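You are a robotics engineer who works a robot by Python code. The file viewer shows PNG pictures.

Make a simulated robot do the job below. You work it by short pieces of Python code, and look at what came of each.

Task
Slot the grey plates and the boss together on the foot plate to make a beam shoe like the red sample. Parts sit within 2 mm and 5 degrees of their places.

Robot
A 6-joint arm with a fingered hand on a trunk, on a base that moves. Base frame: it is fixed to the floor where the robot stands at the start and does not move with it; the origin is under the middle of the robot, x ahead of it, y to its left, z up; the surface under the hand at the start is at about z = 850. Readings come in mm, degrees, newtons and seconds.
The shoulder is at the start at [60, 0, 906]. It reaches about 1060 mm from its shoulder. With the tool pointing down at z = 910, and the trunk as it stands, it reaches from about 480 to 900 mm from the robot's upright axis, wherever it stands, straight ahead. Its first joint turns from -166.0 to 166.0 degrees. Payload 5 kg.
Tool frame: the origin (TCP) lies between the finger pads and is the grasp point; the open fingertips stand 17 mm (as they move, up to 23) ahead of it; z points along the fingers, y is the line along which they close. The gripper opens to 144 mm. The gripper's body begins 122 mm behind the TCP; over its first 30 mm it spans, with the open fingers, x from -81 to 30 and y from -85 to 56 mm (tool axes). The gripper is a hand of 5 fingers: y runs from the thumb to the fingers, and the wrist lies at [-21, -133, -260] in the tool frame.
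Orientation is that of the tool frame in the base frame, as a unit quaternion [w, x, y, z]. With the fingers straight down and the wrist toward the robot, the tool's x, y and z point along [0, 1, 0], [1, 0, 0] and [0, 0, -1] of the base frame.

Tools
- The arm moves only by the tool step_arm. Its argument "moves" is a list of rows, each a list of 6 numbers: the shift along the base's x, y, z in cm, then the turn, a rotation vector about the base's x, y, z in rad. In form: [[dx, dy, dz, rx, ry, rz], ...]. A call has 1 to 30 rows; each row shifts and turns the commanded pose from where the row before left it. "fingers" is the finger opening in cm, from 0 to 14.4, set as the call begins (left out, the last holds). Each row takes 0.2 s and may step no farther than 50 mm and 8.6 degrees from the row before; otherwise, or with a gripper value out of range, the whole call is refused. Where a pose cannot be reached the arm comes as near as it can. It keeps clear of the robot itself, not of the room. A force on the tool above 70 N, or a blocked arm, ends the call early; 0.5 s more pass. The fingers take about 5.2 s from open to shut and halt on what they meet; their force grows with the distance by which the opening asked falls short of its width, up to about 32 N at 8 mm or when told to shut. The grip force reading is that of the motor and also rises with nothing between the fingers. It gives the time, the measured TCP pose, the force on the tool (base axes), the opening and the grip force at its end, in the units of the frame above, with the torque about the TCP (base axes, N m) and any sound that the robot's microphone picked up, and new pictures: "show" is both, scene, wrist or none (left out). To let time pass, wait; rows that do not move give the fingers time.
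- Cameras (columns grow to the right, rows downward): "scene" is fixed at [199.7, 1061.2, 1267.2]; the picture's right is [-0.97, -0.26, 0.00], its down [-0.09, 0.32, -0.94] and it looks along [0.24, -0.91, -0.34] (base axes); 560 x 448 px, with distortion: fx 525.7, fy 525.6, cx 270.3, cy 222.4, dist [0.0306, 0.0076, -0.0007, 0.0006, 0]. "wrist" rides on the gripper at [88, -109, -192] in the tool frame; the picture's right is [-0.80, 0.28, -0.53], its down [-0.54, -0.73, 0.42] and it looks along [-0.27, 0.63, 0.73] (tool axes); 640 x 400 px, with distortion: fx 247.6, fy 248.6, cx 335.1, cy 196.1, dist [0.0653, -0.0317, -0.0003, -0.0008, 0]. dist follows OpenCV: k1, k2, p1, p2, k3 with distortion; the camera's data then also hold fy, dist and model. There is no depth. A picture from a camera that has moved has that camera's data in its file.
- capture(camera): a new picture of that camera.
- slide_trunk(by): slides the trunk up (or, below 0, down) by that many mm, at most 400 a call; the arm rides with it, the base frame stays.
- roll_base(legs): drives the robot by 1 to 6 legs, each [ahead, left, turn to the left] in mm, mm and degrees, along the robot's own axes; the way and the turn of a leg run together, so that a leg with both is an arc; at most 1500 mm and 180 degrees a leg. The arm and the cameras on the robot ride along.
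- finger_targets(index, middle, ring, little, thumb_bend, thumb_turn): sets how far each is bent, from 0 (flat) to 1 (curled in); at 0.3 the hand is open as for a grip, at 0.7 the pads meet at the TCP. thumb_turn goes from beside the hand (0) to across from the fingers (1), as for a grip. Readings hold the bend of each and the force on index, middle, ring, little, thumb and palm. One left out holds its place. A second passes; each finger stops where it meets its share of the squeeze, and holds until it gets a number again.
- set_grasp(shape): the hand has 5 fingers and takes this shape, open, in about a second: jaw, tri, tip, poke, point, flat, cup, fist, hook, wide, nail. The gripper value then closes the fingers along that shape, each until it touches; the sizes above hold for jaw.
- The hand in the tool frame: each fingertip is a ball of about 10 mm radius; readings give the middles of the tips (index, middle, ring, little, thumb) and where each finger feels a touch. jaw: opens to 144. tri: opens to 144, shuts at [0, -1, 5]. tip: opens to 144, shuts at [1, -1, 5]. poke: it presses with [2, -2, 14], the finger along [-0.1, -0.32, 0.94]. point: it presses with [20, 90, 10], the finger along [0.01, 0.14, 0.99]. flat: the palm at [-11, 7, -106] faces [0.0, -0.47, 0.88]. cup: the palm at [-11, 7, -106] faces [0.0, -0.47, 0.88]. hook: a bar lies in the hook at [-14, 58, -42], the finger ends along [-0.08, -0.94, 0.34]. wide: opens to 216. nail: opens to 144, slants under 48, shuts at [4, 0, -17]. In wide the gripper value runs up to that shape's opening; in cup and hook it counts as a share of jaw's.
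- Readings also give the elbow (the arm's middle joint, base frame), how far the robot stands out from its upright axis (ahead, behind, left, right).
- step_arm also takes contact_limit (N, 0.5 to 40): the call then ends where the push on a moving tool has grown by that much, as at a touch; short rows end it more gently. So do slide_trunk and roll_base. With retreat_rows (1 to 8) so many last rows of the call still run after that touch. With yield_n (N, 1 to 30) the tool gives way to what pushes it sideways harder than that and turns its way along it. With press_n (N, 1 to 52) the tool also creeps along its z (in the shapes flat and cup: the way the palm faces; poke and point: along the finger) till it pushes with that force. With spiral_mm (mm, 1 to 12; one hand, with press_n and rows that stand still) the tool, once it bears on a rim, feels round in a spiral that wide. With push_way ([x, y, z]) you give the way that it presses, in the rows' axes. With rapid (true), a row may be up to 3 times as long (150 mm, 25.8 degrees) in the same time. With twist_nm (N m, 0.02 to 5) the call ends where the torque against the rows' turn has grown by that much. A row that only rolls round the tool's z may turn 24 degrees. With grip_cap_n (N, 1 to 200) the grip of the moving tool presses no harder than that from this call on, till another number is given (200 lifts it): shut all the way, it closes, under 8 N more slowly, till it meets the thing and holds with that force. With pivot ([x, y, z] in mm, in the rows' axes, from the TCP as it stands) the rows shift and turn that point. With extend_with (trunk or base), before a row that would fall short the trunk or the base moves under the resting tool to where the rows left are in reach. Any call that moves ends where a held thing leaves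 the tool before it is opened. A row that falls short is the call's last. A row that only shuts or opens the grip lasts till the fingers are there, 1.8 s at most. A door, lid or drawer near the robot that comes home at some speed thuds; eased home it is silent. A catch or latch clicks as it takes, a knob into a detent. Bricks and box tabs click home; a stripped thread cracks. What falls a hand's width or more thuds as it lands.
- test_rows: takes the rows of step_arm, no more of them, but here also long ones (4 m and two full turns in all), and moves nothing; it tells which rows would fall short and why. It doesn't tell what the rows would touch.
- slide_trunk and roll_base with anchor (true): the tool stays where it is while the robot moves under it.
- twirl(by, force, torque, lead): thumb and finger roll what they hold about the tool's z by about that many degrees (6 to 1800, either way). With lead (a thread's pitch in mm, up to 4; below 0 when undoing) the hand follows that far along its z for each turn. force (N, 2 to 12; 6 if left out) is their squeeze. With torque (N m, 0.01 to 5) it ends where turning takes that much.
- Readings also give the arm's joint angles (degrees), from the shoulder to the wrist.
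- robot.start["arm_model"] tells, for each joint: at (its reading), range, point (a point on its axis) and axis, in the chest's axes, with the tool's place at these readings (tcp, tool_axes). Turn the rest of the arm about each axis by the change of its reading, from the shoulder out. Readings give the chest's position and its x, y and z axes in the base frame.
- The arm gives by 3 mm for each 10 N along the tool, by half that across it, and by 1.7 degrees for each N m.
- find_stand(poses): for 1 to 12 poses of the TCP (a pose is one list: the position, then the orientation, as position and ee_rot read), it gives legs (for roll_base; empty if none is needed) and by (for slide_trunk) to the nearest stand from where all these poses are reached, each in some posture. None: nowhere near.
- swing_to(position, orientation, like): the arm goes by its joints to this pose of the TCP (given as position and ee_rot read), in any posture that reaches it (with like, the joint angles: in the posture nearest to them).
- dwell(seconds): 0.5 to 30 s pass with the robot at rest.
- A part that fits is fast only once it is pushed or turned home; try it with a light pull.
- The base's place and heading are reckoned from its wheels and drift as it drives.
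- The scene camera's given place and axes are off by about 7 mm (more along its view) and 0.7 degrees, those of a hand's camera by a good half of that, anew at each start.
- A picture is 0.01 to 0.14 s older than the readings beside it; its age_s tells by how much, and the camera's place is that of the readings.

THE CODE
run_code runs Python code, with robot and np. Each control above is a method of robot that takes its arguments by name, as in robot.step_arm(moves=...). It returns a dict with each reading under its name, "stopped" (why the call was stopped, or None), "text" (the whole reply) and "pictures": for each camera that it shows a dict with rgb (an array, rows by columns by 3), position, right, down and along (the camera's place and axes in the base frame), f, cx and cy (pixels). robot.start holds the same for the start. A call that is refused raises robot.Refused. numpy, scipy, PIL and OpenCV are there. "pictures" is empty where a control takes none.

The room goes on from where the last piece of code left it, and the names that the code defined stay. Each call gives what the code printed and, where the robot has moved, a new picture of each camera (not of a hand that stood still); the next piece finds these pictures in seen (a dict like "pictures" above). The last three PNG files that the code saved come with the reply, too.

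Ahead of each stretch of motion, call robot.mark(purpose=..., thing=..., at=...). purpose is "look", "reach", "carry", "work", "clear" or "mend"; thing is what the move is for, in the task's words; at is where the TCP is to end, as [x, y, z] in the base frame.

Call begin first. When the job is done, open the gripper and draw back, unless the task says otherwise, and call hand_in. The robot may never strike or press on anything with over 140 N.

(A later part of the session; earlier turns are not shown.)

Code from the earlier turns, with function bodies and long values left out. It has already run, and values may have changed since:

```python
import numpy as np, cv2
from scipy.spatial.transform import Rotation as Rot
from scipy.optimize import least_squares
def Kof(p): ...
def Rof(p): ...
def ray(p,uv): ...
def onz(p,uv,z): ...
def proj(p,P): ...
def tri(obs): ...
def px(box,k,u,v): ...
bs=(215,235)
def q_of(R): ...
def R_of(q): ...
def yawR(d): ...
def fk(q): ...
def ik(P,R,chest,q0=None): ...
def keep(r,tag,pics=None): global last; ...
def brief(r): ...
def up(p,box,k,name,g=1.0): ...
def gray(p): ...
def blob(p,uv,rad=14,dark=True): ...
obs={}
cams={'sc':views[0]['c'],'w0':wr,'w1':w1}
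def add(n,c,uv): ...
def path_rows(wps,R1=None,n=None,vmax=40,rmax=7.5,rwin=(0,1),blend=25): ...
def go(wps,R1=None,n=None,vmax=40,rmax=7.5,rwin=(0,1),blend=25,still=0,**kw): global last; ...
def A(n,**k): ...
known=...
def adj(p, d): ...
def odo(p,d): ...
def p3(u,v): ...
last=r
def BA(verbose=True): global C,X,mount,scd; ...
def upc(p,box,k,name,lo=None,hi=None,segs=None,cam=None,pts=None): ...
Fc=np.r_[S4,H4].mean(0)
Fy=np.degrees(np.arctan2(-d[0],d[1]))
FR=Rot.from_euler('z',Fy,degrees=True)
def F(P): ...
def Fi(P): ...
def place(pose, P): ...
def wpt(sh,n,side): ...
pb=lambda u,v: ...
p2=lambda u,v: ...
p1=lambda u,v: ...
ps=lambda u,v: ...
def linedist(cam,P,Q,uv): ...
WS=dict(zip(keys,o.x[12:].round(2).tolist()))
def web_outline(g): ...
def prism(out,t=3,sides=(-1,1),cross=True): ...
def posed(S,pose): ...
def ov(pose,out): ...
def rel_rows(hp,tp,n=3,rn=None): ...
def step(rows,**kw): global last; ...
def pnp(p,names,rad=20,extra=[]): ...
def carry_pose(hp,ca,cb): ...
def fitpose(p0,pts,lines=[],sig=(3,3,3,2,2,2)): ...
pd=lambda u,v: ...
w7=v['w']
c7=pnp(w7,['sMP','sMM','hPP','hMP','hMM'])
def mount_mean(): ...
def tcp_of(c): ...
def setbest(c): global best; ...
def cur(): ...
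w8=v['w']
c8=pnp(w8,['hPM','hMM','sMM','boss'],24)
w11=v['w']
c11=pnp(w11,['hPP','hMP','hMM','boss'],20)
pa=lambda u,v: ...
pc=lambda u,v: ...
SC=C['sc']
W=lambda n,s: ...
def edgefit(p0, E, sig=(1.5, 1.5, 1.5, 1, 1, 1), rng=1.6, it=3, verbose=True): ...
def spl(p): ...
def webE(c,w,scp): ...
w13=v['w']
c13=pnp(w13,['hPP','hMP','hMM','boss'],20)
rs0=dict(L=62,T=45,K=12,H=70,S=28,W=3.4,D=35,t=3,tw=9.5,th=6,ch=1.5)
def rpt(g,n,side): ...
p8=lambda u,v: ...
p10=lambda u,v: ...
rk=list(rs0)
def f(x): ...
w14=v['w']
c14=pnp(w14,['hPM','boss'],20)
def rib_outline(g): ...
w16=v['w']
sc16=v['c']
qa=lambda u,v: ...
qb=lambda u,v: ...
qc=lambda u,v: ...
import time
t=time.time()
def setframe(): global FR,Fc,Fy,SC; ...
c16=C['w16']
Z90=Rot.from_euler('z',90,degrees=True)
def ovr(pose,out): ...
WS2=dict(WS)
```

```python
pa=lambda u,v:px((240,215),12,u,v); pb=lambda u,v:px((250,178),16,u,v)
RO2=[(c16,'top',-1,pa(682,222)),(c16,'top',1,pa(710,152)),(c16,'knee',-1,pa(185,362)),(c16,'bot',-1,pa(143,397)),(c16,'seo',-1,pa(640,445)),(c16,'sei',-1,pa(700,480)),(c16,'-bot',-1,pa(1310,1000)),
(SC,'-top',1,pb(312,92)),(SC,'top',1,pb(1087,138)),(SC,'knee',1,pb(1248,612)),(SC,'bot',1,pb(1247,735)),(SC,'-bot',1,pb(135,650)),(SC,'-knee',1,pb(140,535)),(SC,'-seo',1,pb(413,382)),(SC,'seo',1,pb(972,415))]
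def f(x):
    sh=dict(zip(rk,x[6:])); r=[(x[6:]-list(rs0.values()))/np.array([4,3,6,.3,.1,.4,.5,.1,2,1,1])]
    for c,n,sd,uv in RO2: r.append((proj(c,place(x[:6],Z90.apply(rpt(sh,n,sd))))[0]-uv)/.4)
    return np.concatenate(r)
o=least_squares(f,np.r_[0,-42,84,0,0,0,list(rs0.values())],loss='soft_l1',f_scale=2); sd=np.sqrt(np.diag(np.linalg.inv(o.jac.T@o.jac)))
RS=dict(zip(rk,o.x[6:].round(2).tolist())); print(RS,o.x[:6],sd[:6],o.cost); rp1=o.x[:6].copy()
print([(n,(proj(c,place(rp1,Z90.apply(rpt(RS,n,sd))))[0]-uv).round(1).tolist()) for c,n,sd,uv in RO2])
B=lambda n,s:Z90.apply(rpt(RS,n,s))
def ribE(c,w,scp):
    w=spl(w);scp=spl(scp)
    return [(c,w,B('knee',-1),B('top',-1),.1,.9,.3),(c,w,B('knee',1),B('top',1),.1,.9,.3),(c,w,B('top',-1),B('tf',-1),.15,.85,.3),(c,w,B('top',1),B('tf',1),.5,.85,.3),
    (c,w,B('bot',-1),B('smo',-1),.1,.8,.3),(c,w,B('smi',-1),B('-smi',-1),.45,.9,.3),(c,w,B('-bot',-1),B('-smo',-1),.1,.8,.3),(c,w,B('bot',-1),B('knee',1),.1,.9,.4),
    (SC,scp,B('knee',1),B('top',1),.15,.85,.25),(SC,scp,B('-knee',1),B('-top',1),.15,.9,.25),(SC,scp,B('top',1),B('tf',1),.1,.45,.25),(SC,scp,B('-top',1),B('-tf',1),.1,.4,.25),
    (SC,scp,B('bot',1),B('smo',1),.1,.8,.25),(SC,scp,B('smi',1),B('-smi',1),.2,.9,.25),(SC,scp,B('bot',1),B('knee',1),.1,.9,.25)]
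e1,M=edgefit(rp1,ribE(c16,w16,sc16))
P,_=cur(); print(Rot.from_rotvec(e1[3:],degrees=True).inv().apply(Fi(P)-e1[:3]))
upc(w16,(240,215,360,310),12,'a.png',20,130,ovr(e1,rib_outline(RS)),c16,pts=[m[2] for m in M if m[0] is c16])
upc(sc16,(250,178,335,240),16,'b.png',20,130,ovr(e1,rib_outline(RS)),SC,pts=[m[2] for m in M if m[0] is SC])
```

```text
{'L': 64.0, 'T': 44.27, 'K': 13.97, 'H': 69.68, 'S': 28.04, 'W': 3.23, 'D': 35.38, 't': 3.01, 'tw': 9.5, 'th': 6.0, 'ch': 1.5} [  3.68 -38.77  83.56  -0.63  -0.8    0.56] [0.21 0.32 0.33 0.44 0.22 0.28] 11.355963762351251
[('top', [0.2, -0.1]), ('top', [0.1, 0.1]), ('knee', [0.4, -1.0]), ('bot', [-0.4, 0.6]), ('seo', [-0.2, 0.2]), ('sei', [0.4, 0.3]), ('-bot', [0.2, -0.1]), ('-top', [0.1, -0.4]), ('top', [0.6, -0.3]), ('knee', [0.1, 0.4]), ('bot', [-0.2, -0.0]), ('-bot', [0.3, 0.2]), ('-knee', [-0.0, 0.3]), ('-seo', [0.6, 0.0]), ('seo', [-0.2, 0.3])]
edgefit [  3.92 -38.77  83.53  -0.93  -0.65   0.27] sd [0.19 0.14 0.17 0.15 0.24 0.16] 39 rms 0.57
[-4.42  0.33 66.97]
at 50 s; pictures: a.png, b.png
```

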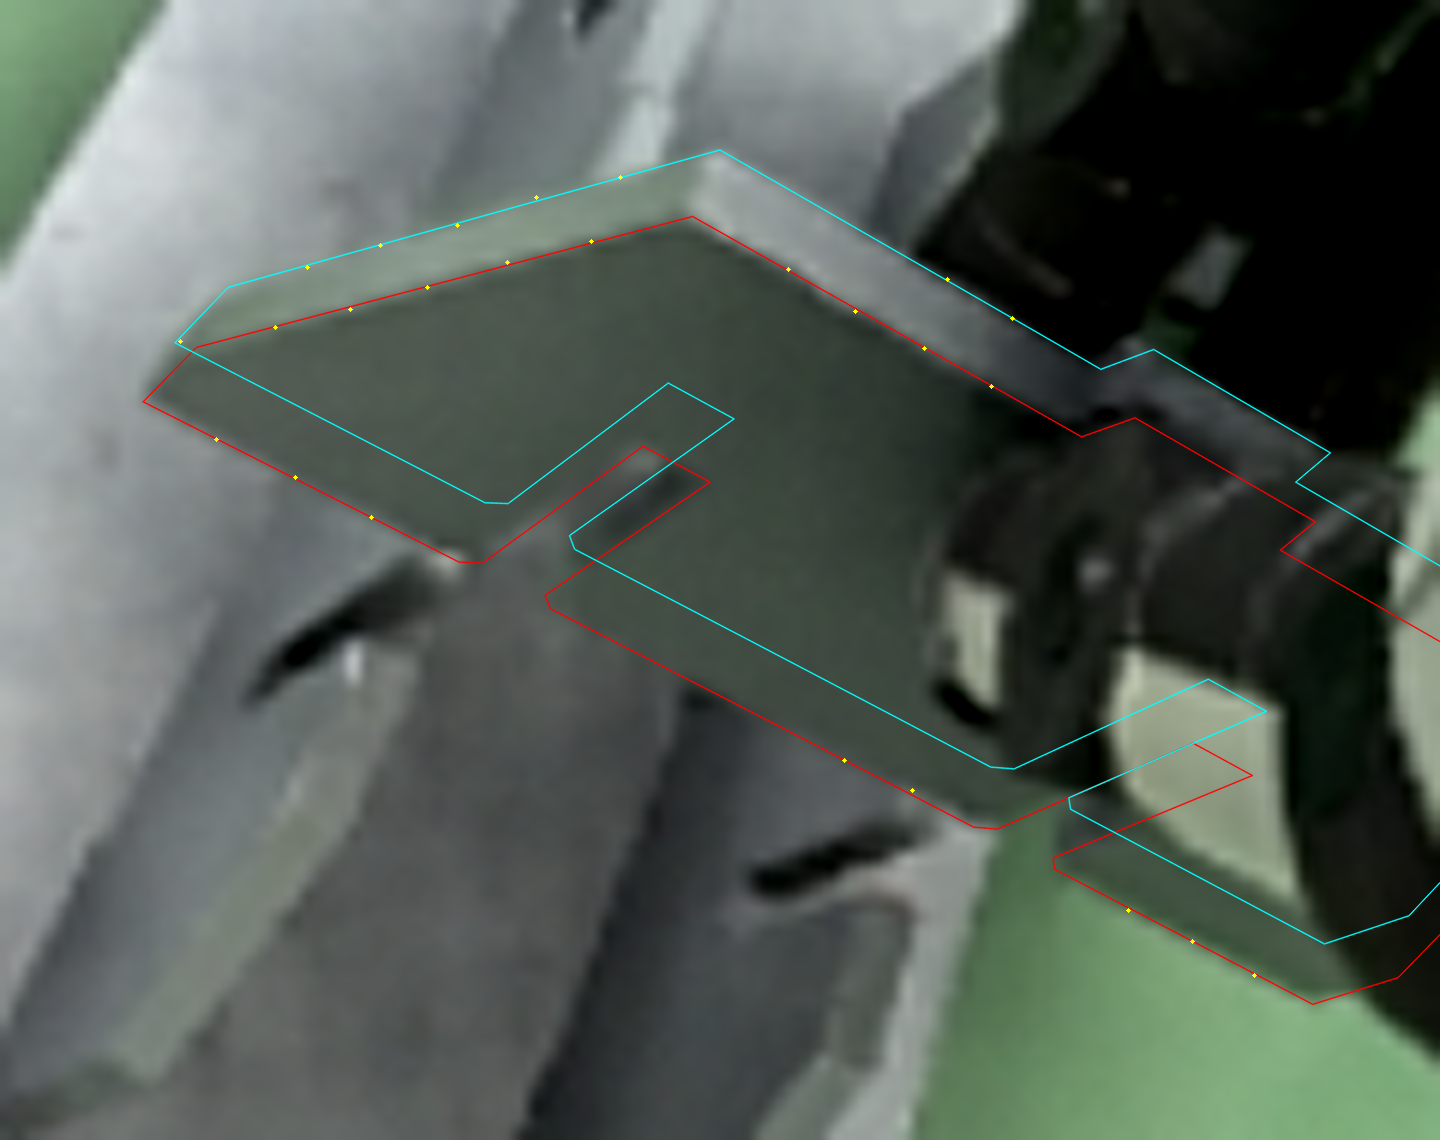

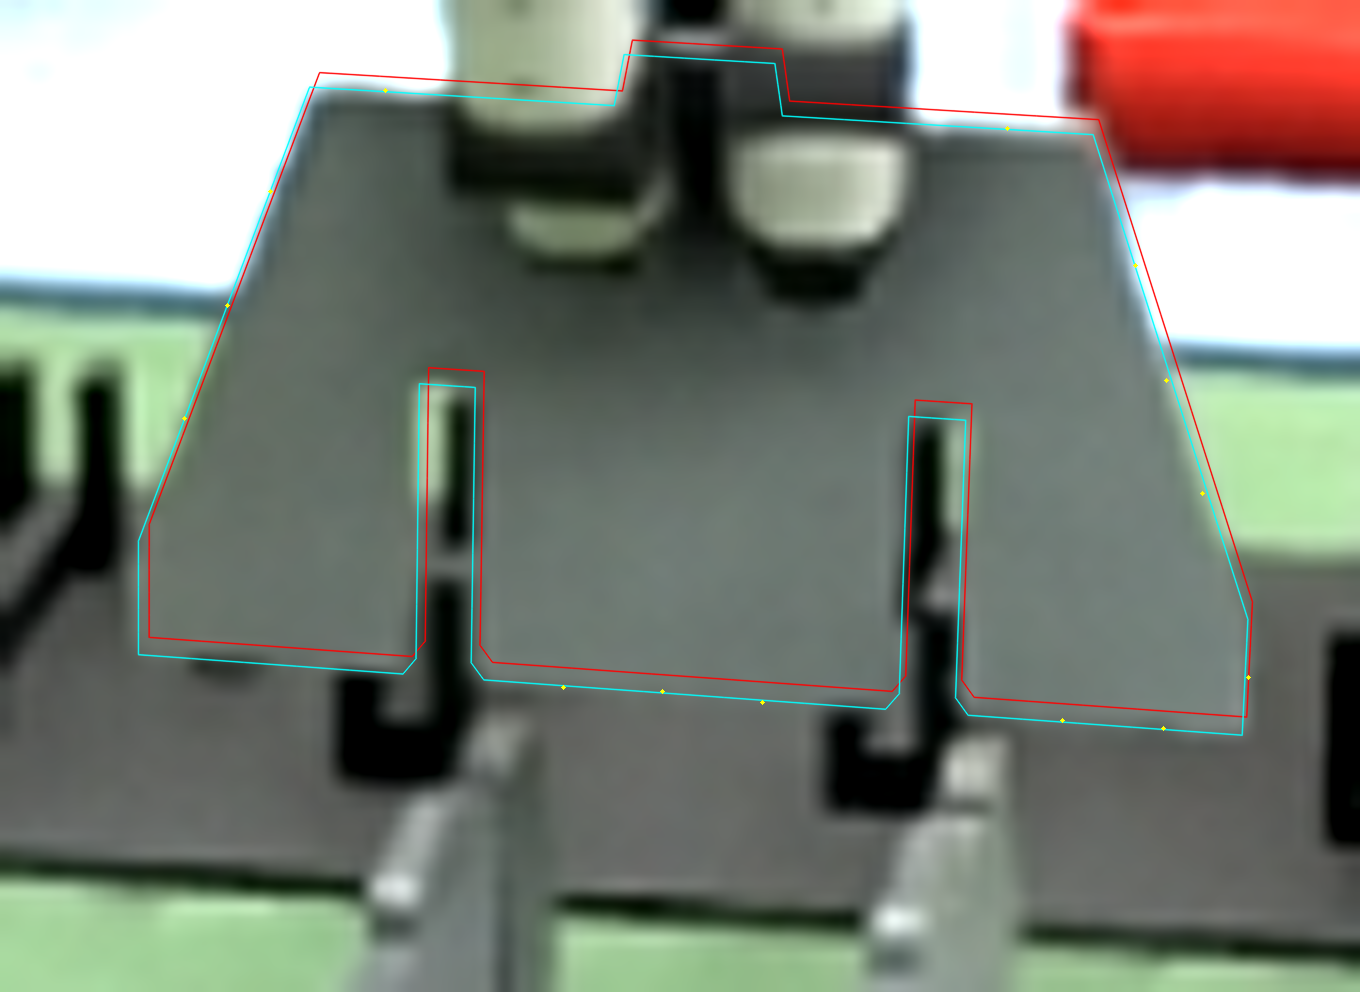

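```python
h=(e1*2+rp1)/3
r=step(rel_rows(h,np.array([0.2,-42.2,73.5,0,0,0]),4,4),contact_limit=4)
def ribcheck(tag,prev,cprev,names=('hMM','hPM','hMP')):
    v=keep(last,tag); w=v['w']; scp=v['c']; c=pnp(w,list(names),14); setbest(c)
    g=carry_pose(prev,cprev,c); print('rigid',g); e,M=edgefit(g,ribE(c,w,scp))
    upc(w,(215,195,375,335),9,'a.png',20,130,ovr(e,rib_outline(RS)),c,pts=[m[2] for m in M if m[0] is c])
    upc(scp,(240,180,340,300),11,'b.png',20,150,ovr(e,rib_outline(RS)),SC,pts=[m[2] for m in M if m[0] is SC])
    return e,g,c
e2,g2,c17=ribcheck('near rib1',e1,c16)
```

```text
shift [-2.46 -4.57 -9.97] turn [ 0.77  0.77 -0.37]
{'stopped': None, 'time_s': 51.0, 'position': [401.7, 153.9, 1000.5], 'ee_rot': [-0.006, -0.024, 0.999, 0.024], 'wrist_force': [-0.3, -0.4, -3.1], 'ft_torque': [0.04, 0.0, -0.01], 'opening': 2.2, 'grip_force': 31.5, 'finger forces': [15.5, 12.6, 0.0, 0.1, 28.0, 0.0], 'fingertips': [[10.7, 9.2, 6.4], [-14.8, 9.9, 5.1], [-34.5, -6.3, -92.9], [-52.8, -7.3, -100.3], [-1.5, -10.8, 3.8]]}
pnp [ 0.18 -0.68 -0.01 -0.02  0.07  0.05] [[-0.1, -0.0], [0.1, -0.0], [0.1, 0.1]]
tcp by camera [ 401.75  153.74 1000.43] read [401.7, 153.9, 1000.5]
rigid [  0.15 -41.2   73.6    0.     0.26  -0.06]
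edgefit [ -0.06 -41.49  74.19   0.12   0.12  -0.11] sd [0.21 0.16 0.22 0.15 0.27 0.17] 37 rms 0.85
at 51 s; pictures: scene, wrist, a.png, b.png
```

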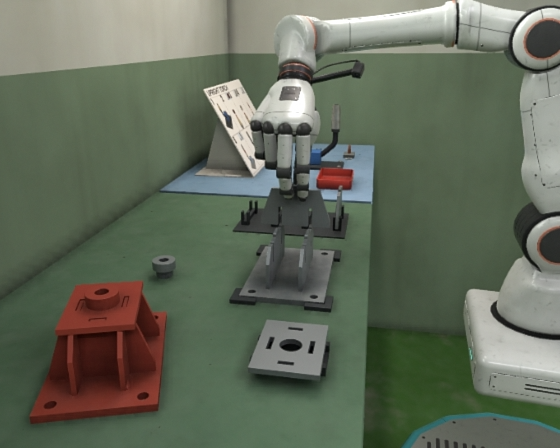

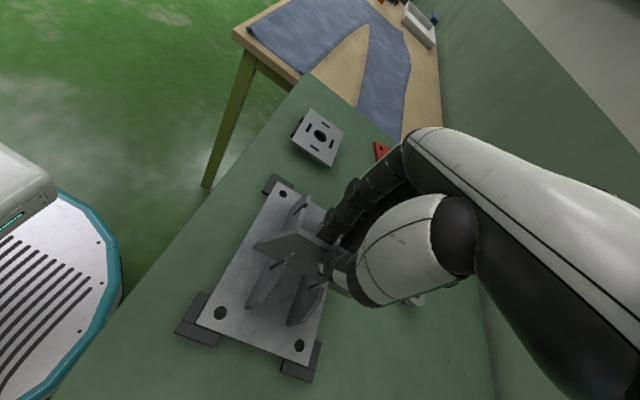

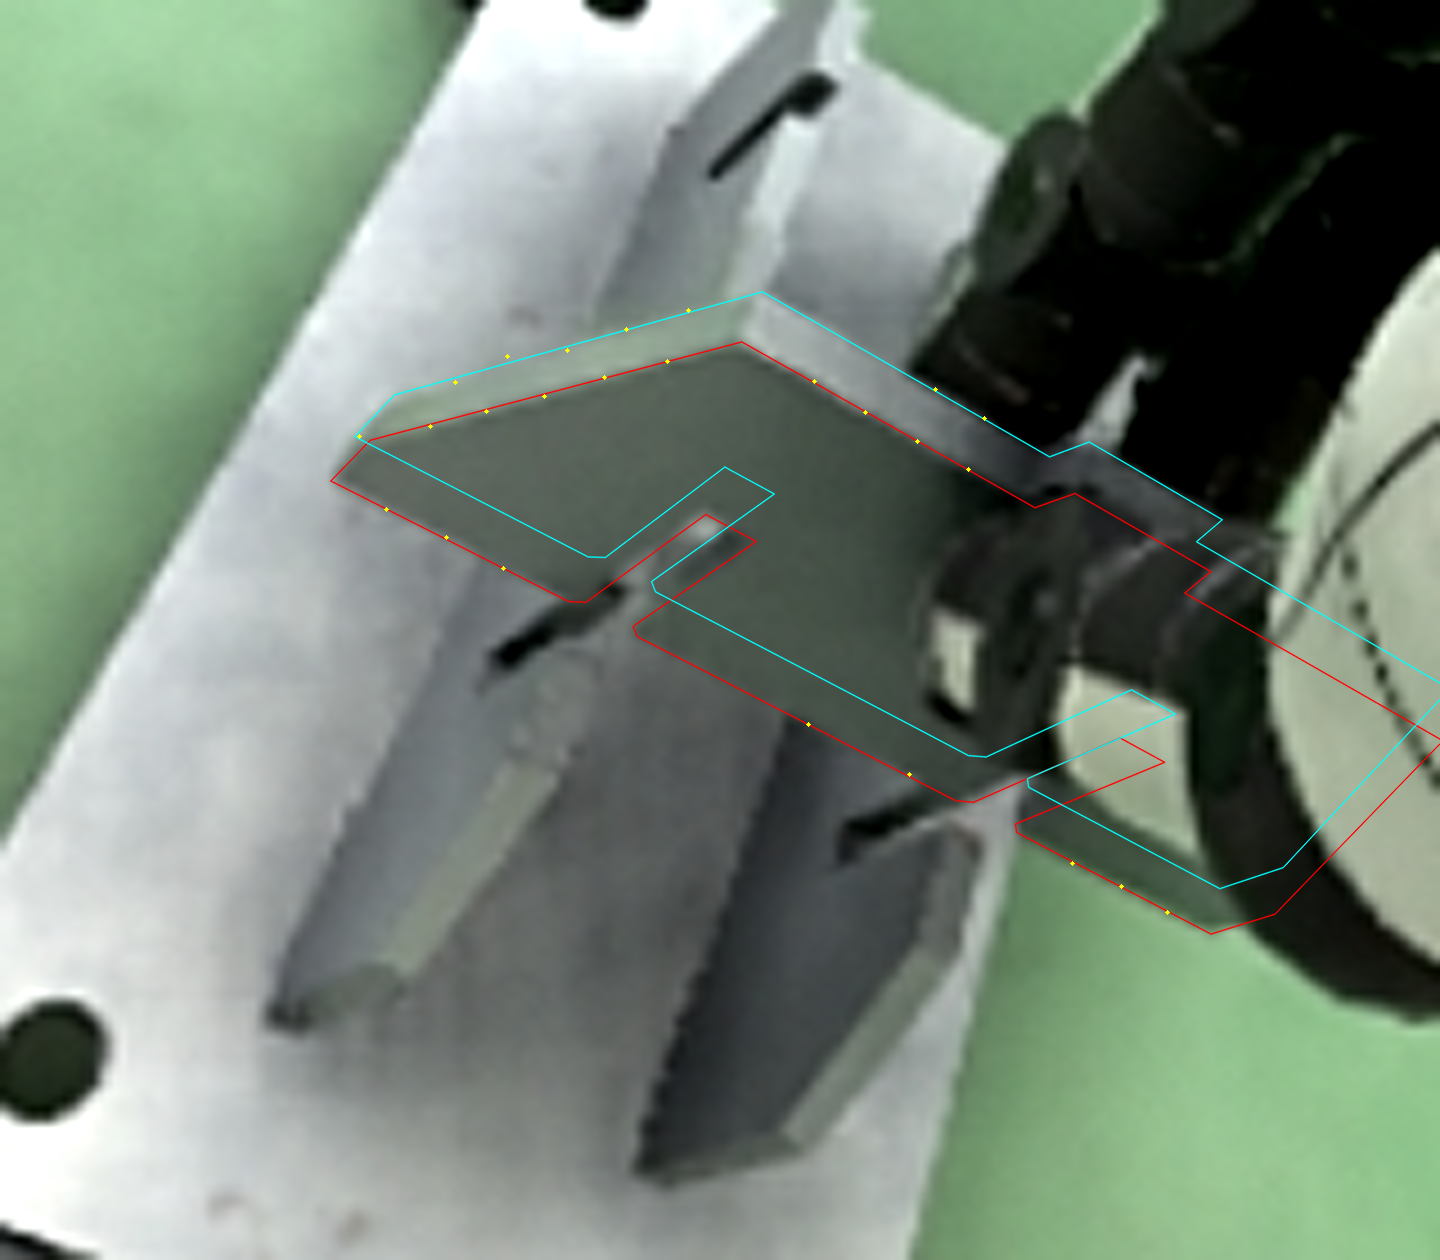

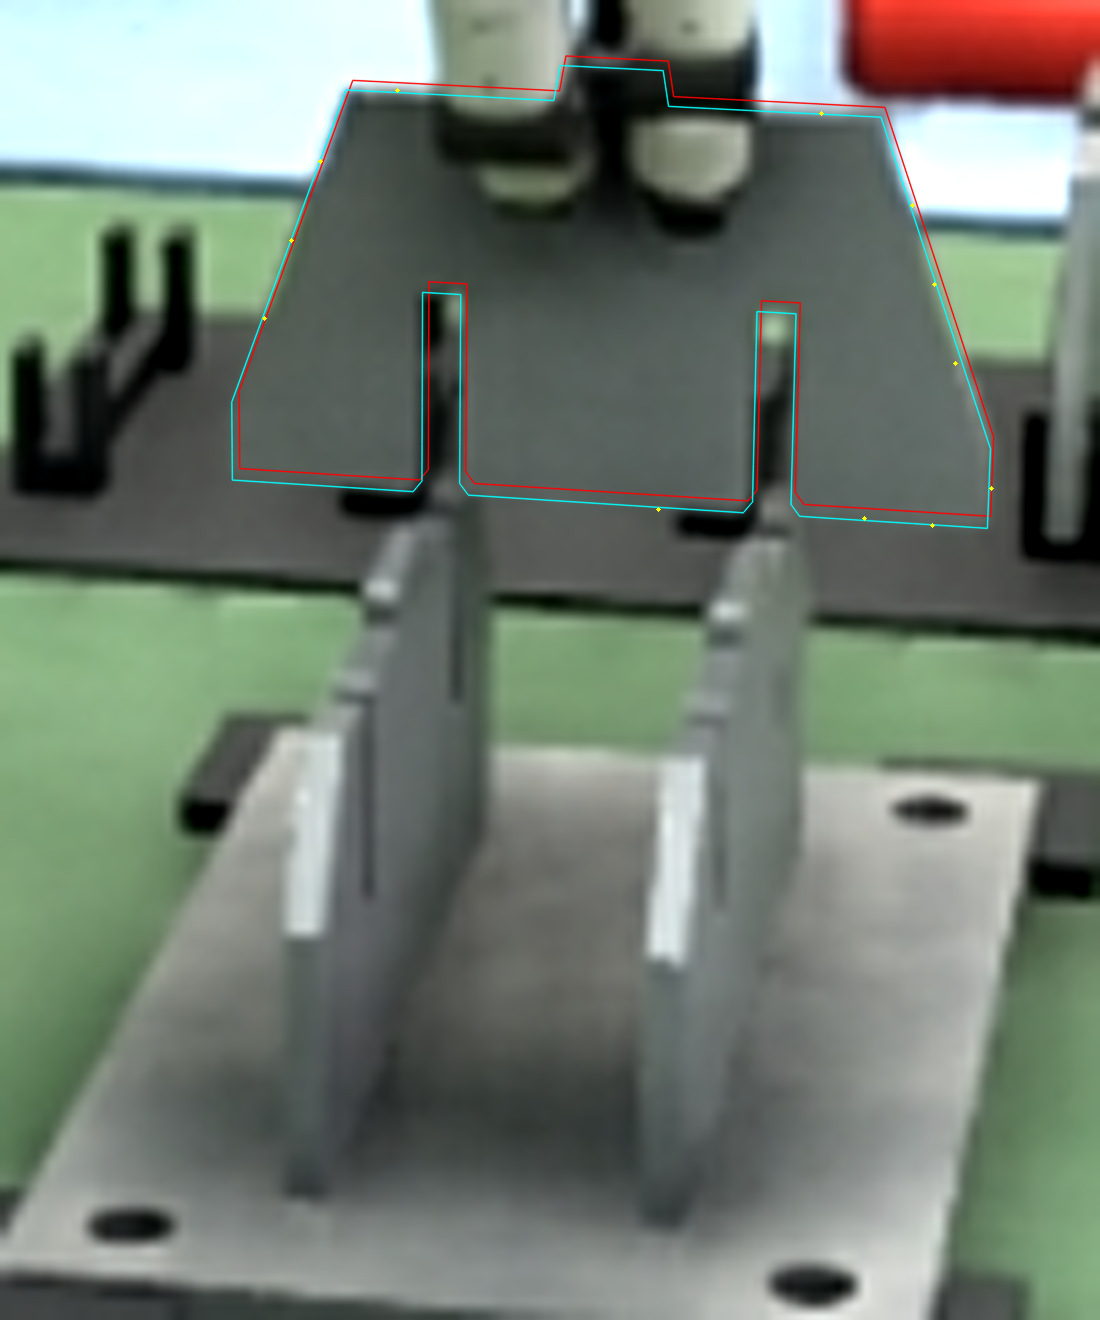

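```python
P,_=cur()
robot.mark(purpose='work',thing='grey plate (first short rib): slide down into the webs',at=[P[0],P[1],P[2]-74])
d=FR.apply([0.2,-0.8,0])/10
r=step([[d[0],d[1],-.15,0,0,0]]+[[0,0,-.25,0,0,0]]*3+[[0,0,-.4,0,0,0]]*13,contact_limit=7)
e3,g3,c18=ribcheck('mid rib1',e2,c17)
```

```text
{'stopped': "stopped in row 14: the force on the tool changed by as much as was asked; the commanded pose now lies on the row's line, as far along as the tool got", 'time_s': 54.3, 'position': [403.7, 151.7, 961.9], 'ee_rot': [-0.006, -0.026, 0.999, 0.023], 'wrist_force': [-0.4, 0.8, -0.7], 'ft_torque': [0.04, 0.04, 0.08], 'opening': 1.6, 'grip_force': 32.0, 'finger forces': [15.0, 15.1, 0.0, 0.0, 29.4, 0.0], 'fingertips': [[12.8, 7.7, 6.3], [-14.8, 9.9, 5.1], [-34.5, -6.3, -92.9], [-52.8, -7.3, -100.3], [-1.5, -10.8, 3.8]]}
pnp [ 0.07  0.39 -0.39 -0.09  0.06  0.01] [[-0.1, -0.0], [0.1, -0.0], [0.1, 0.1]]
tcp by camera [403.19 152.07 961.53] read [403.7, 151.7, 961.9]
rigid [  1.06 -43.47  35.25  -0.12   0.22  -0.02]
edgefit [ -0.23 -44.27  34.69  -0.95   1.23   1.94] sd [0.23 0.15 0.19 0.15 0.26 0.19] 36 rms 1.22
at 54 s; pictures: scene, wrist, a.png, b.png
```

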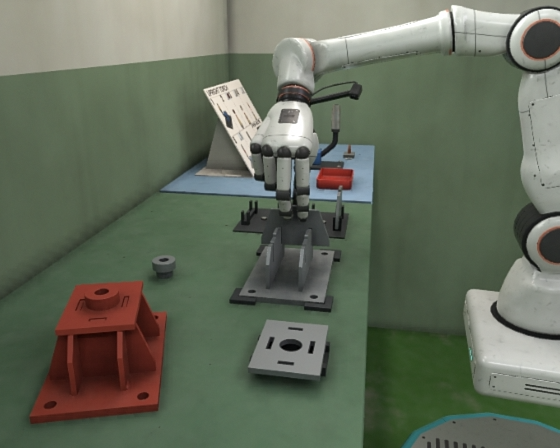

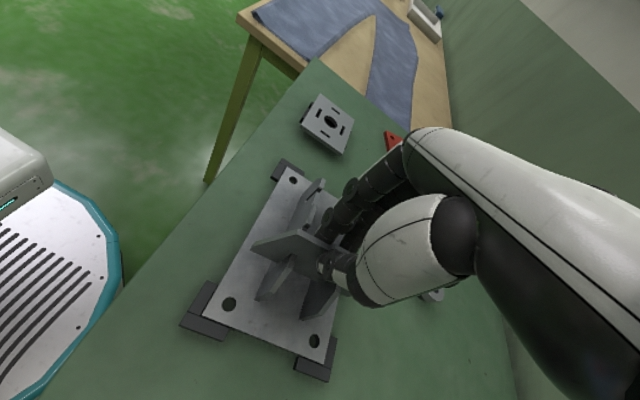

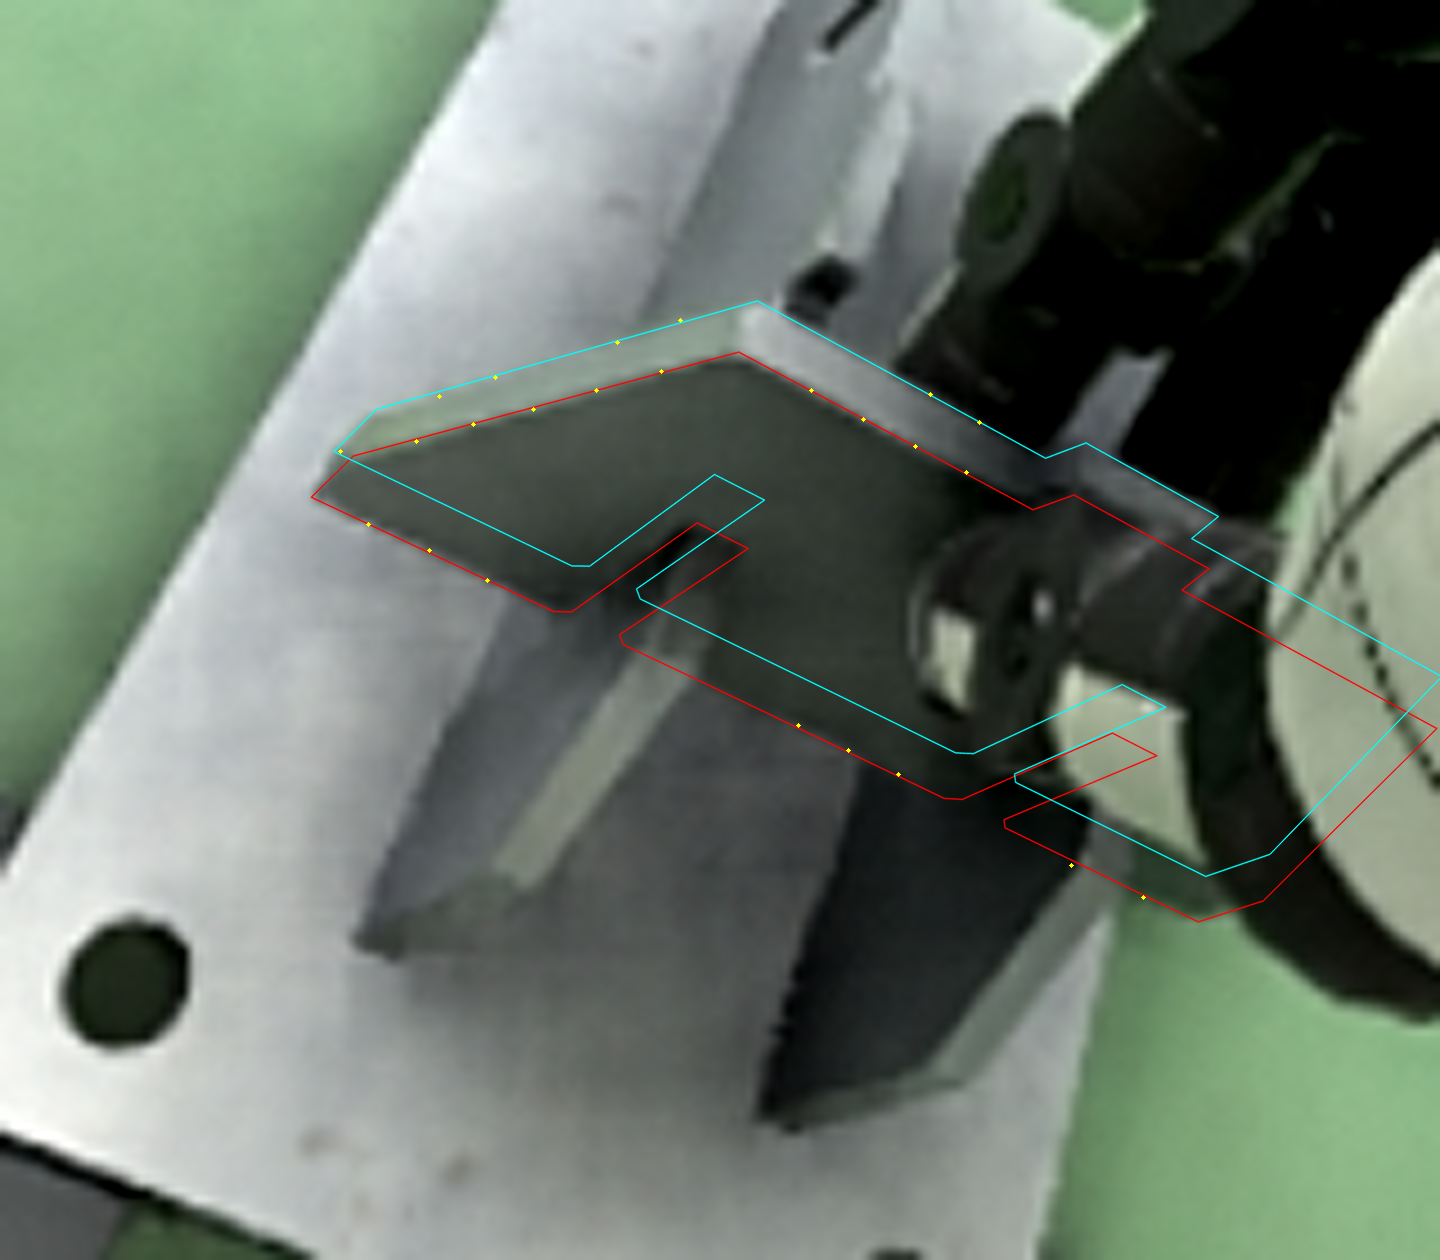

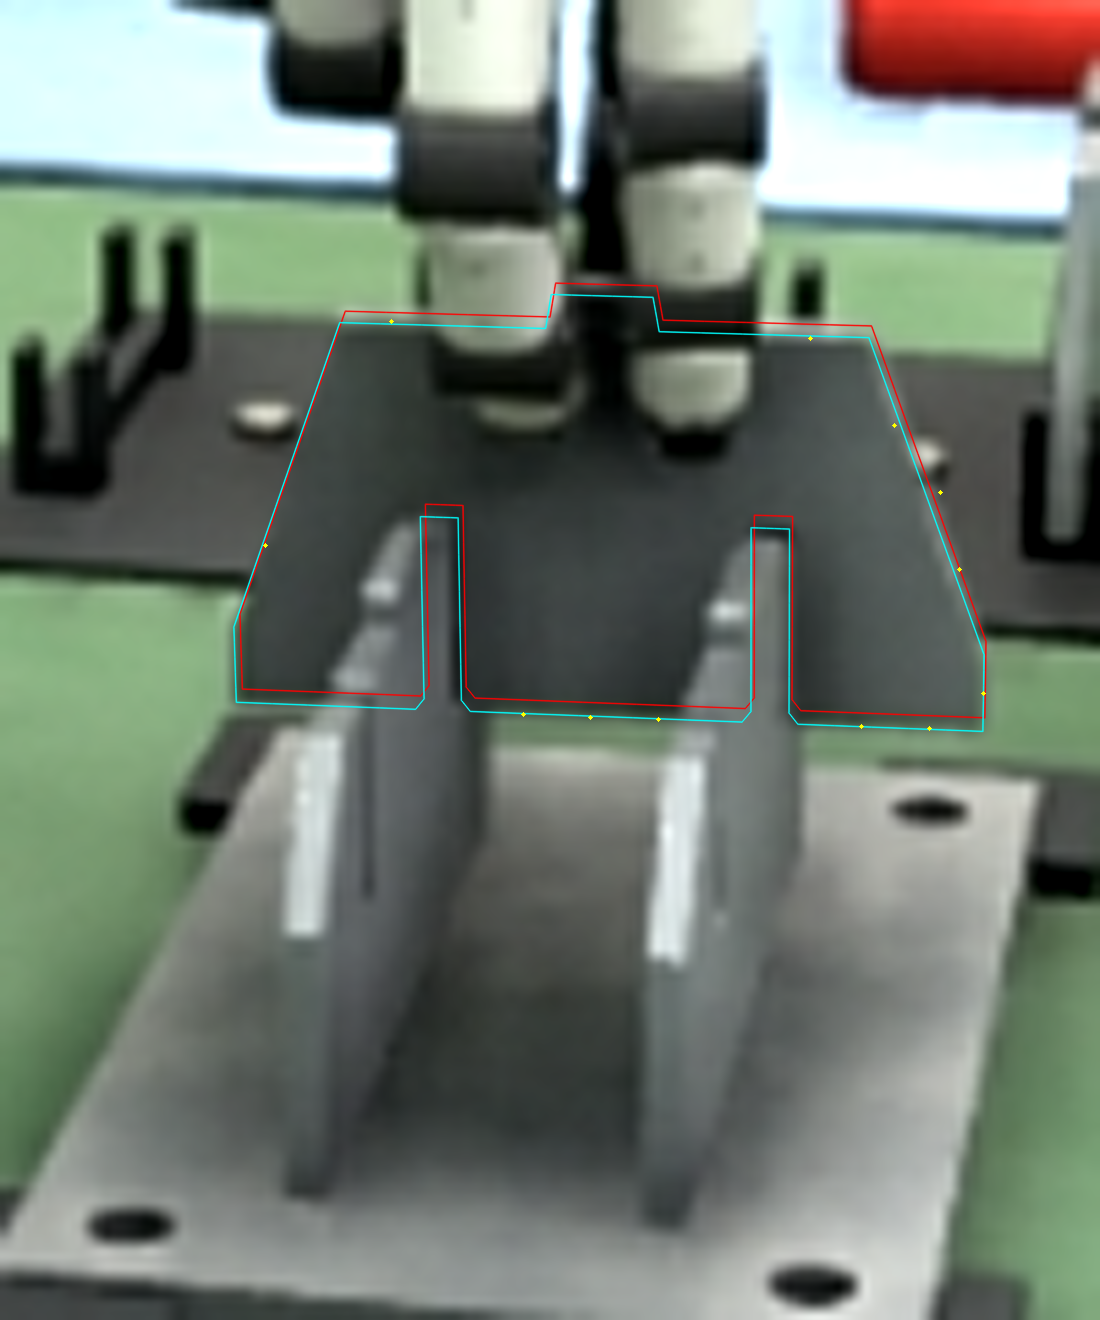

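```python
h=e3.copy(); h[3:]*=np.array([.8,.7,.85]); h[1]=-44.1
r=step(rel_rows(h,np.array([-0.2,-42.3,36.0,0,0,0]),3,3),contact_limit=6)
e4,g4,c19=ribcheck('mid rib1 b',e3,c18)
```

```text
shift [-1.01  0.92  1.28] turn [ 0.82 -0.8  -1.65]
{'stopped': None, 'time_s': 55.3, 'position': [402.1, 151.5, 962.8], 'ee_rot': [0.002, -0.01, 1.0, 0.027], 'wrist_force': [1.3, 0.4, -3.6], 'ft_torque': [0.01, -0.05, -0.01], 'opening': 0.5, 'grip_force': 31.4, 'finger forces': [13.2, 15.0, 0.1, 0.0, 28.3, 0.0], 'fingertips': [[12.7, 8.6, 5.6], [-10.7, 10.8, 4.4], [-34.5, -6.3, -92.9], [-52.8, -7.3, -100.3], [-0.1, -11.1, 3.5]]}
pnp [ 0.83  0.05 -1.67  0.01  0.05 -0.05] [[-0.1, 0.0], [0.1, -0.0], [0.0, -0.0]]
tcp by camera [401.82 152.51 962.89] read [402.1, 151.5, 962.8]
rigid [ -0.36 -43.15  36.    -0.47   0.15   0.23]
edgefit [ -1.14 -43.25  35.79  -0.73  -0.65   0.21] sd [0.21 0.13 0.18 0.16 0.25 0.17] 40 rms 1.17
at 55 s; pictures: scene, wrist, a.png, b.png
```

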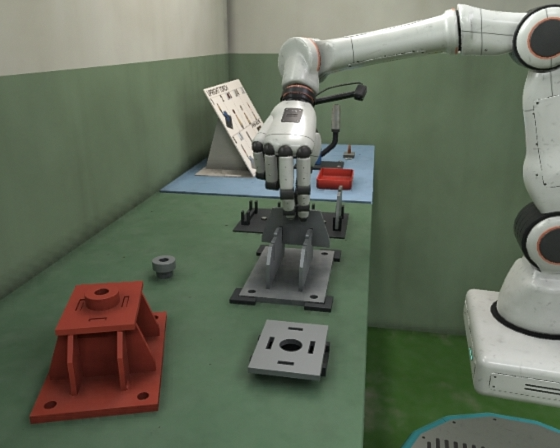

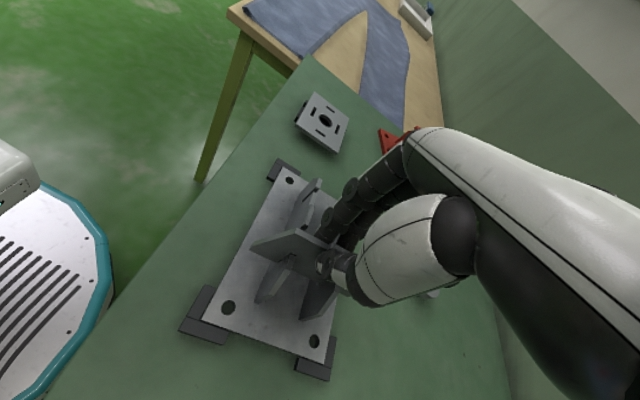

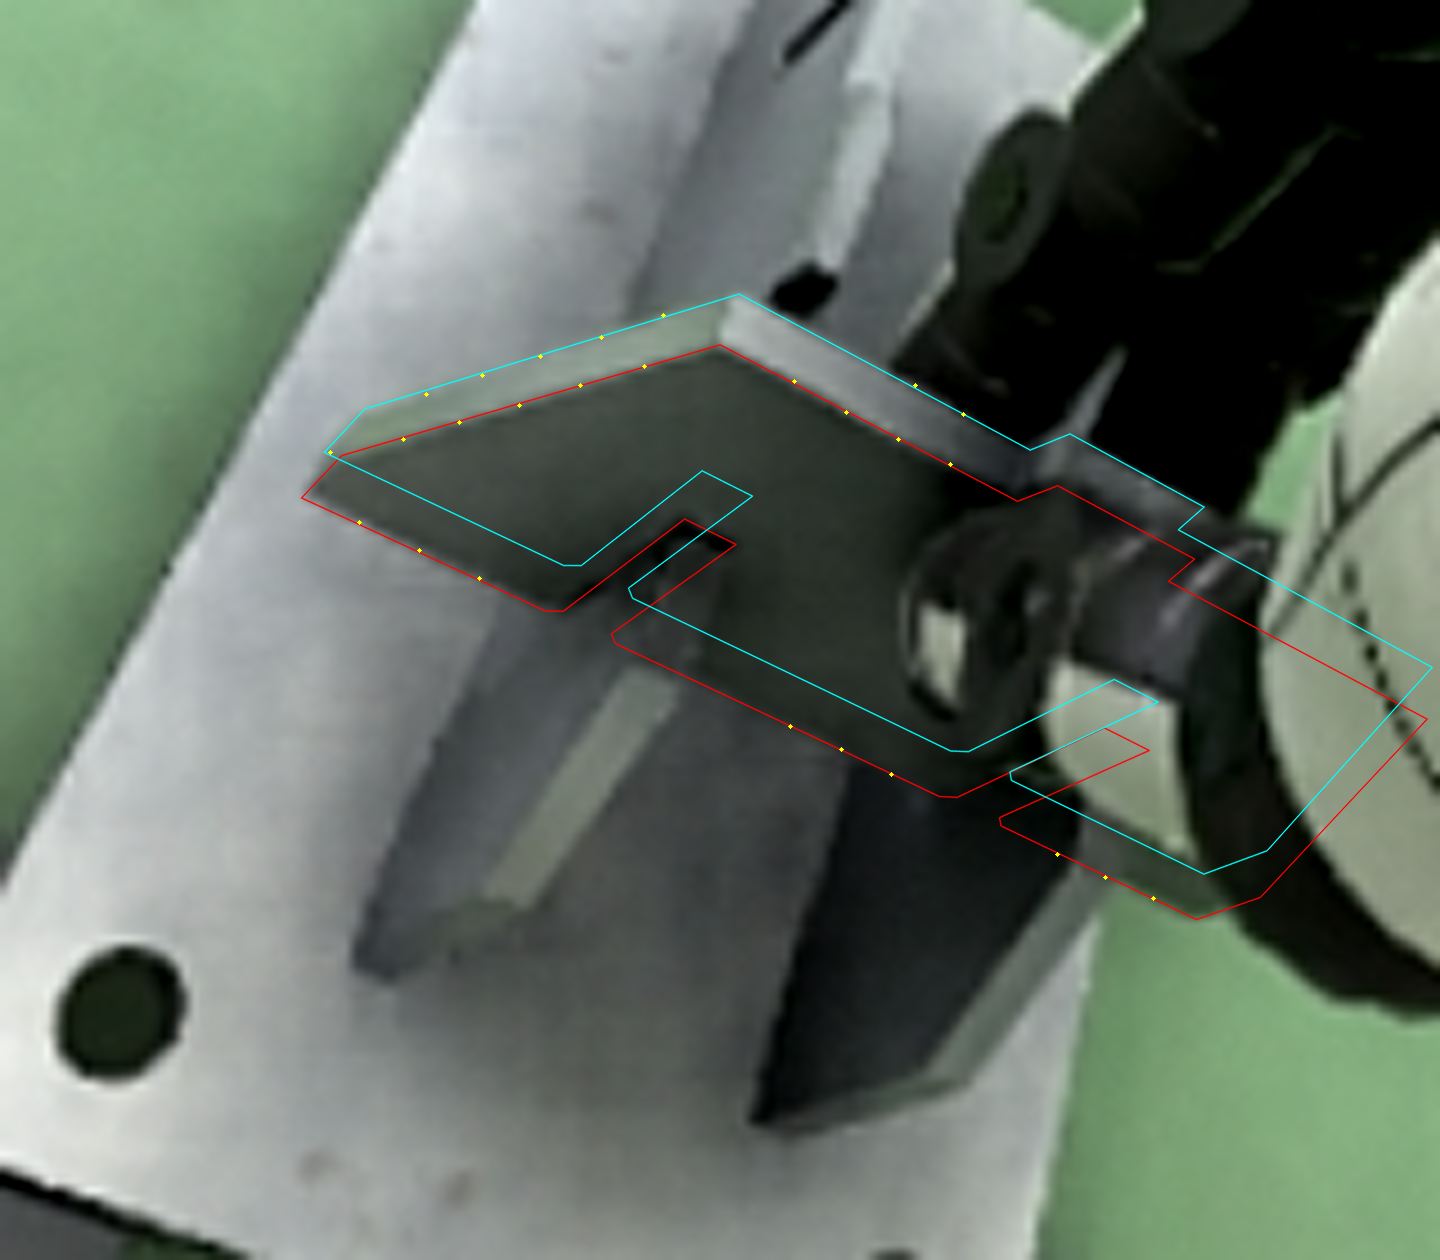

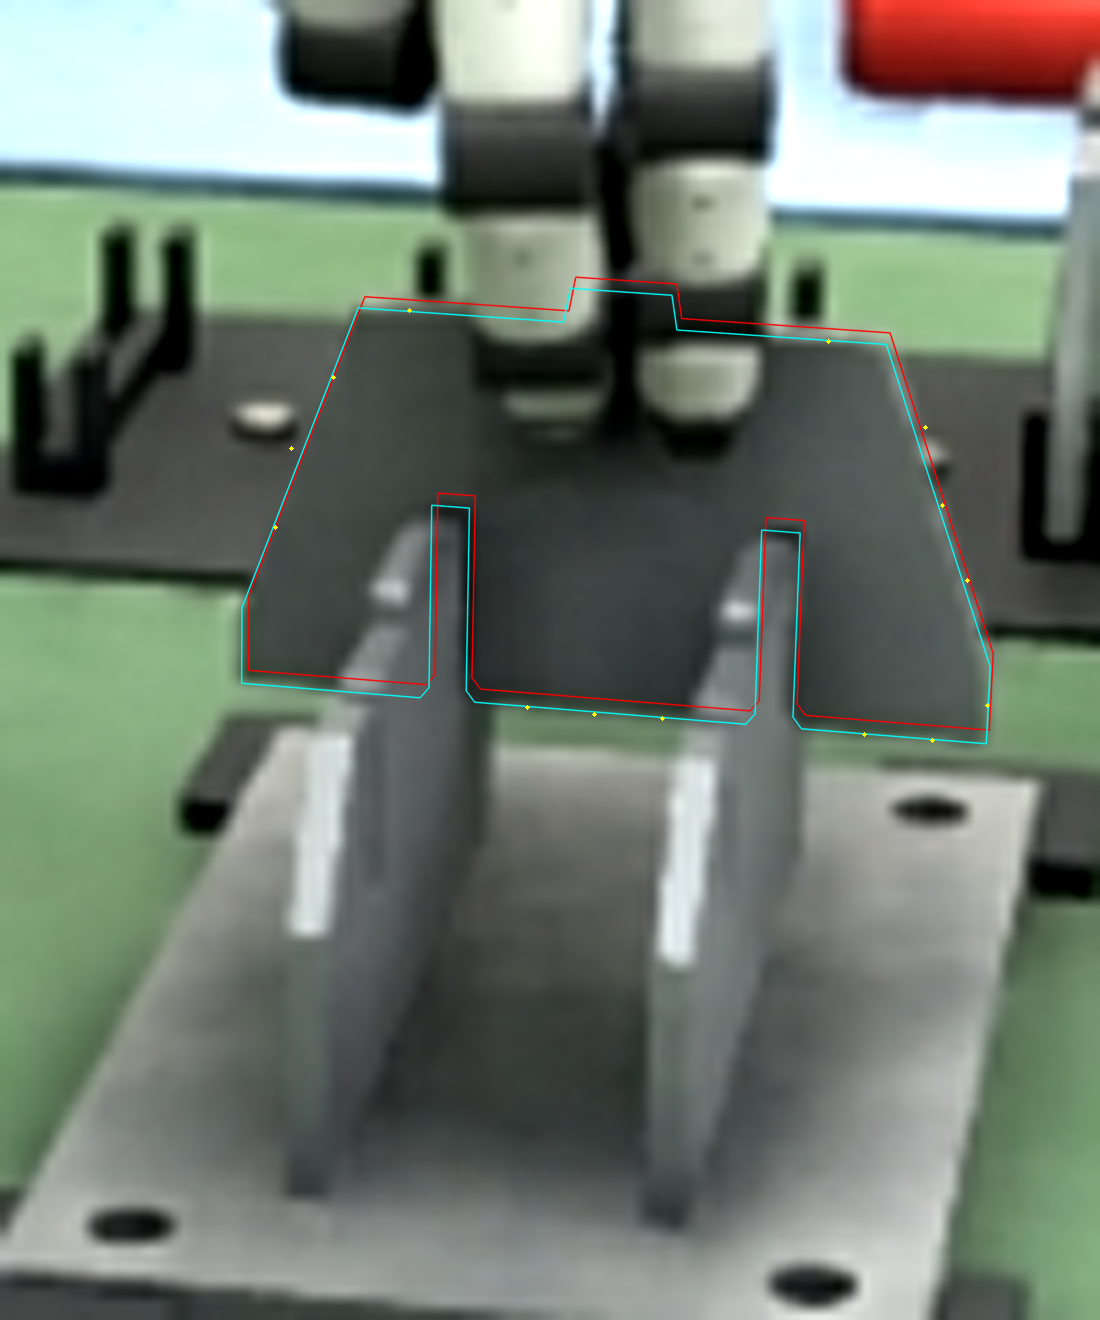

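```python
h=e4.copy(); h[3:]*=np.array([.6,.6,0])
r=step(rel_rows(h,np.array([-0.3,-42.1,35.3,0,0,0]),2,2)+[[0,0,-.15,0,0,0]]*4+[[0,0,-.35,0,0,0]]*5,contact_limit=9)
e5,g5,c20=ribcheck('mid rib1 c',e4,c19)
```

```text
shift [ 1.25  0.74 -0.47] turn [0.41 0.42 0.  ]
{'stopped': None, 'time_s': 58.0, 'position': [402.8, 153.3, 938.9], 'ee_rot': [0.0, -0.01, 0.999, 0.034], 'wrist_force': [1.3, -1.2, -2.3], 'ft_torque': [-0.02, -0.05, 0.05], 'opening': 0.7, 'grip_force': 32.2, 'finger forces': [12.3, 15.7, 0.0, 0.0, 29.7, 0.0], 'fingertips': [[12.7, 8.6, 5.6], [-10.2, 9.7, 4.4], [-34.5, -6.3, -92.9], [-52.8, -7.3, -100.3], [0.5, -11.6, 3.4]]}
pnp [ 0.22 -0.06 -0.55 -0.05  0.05 -0.01] [[-0.1, -0.0], [0.1, -0.0], [0.0, 0.0]]
tcp by camera [402.95 153.46 938.68] read [402.8, 153.3, 938.9]
rigid [ -0.3  -41.31  11.52   0.17  -0.35   0.27]
edgefit [ -0.27 -41.93  11.94  -0.13  -0.68   0.5 ] sd [0.23 0.18 0.25 0.16 0.3  0.23] 37 rms 1.49
at 58 s; pictures: scene, wrist, a.png, b.png
```

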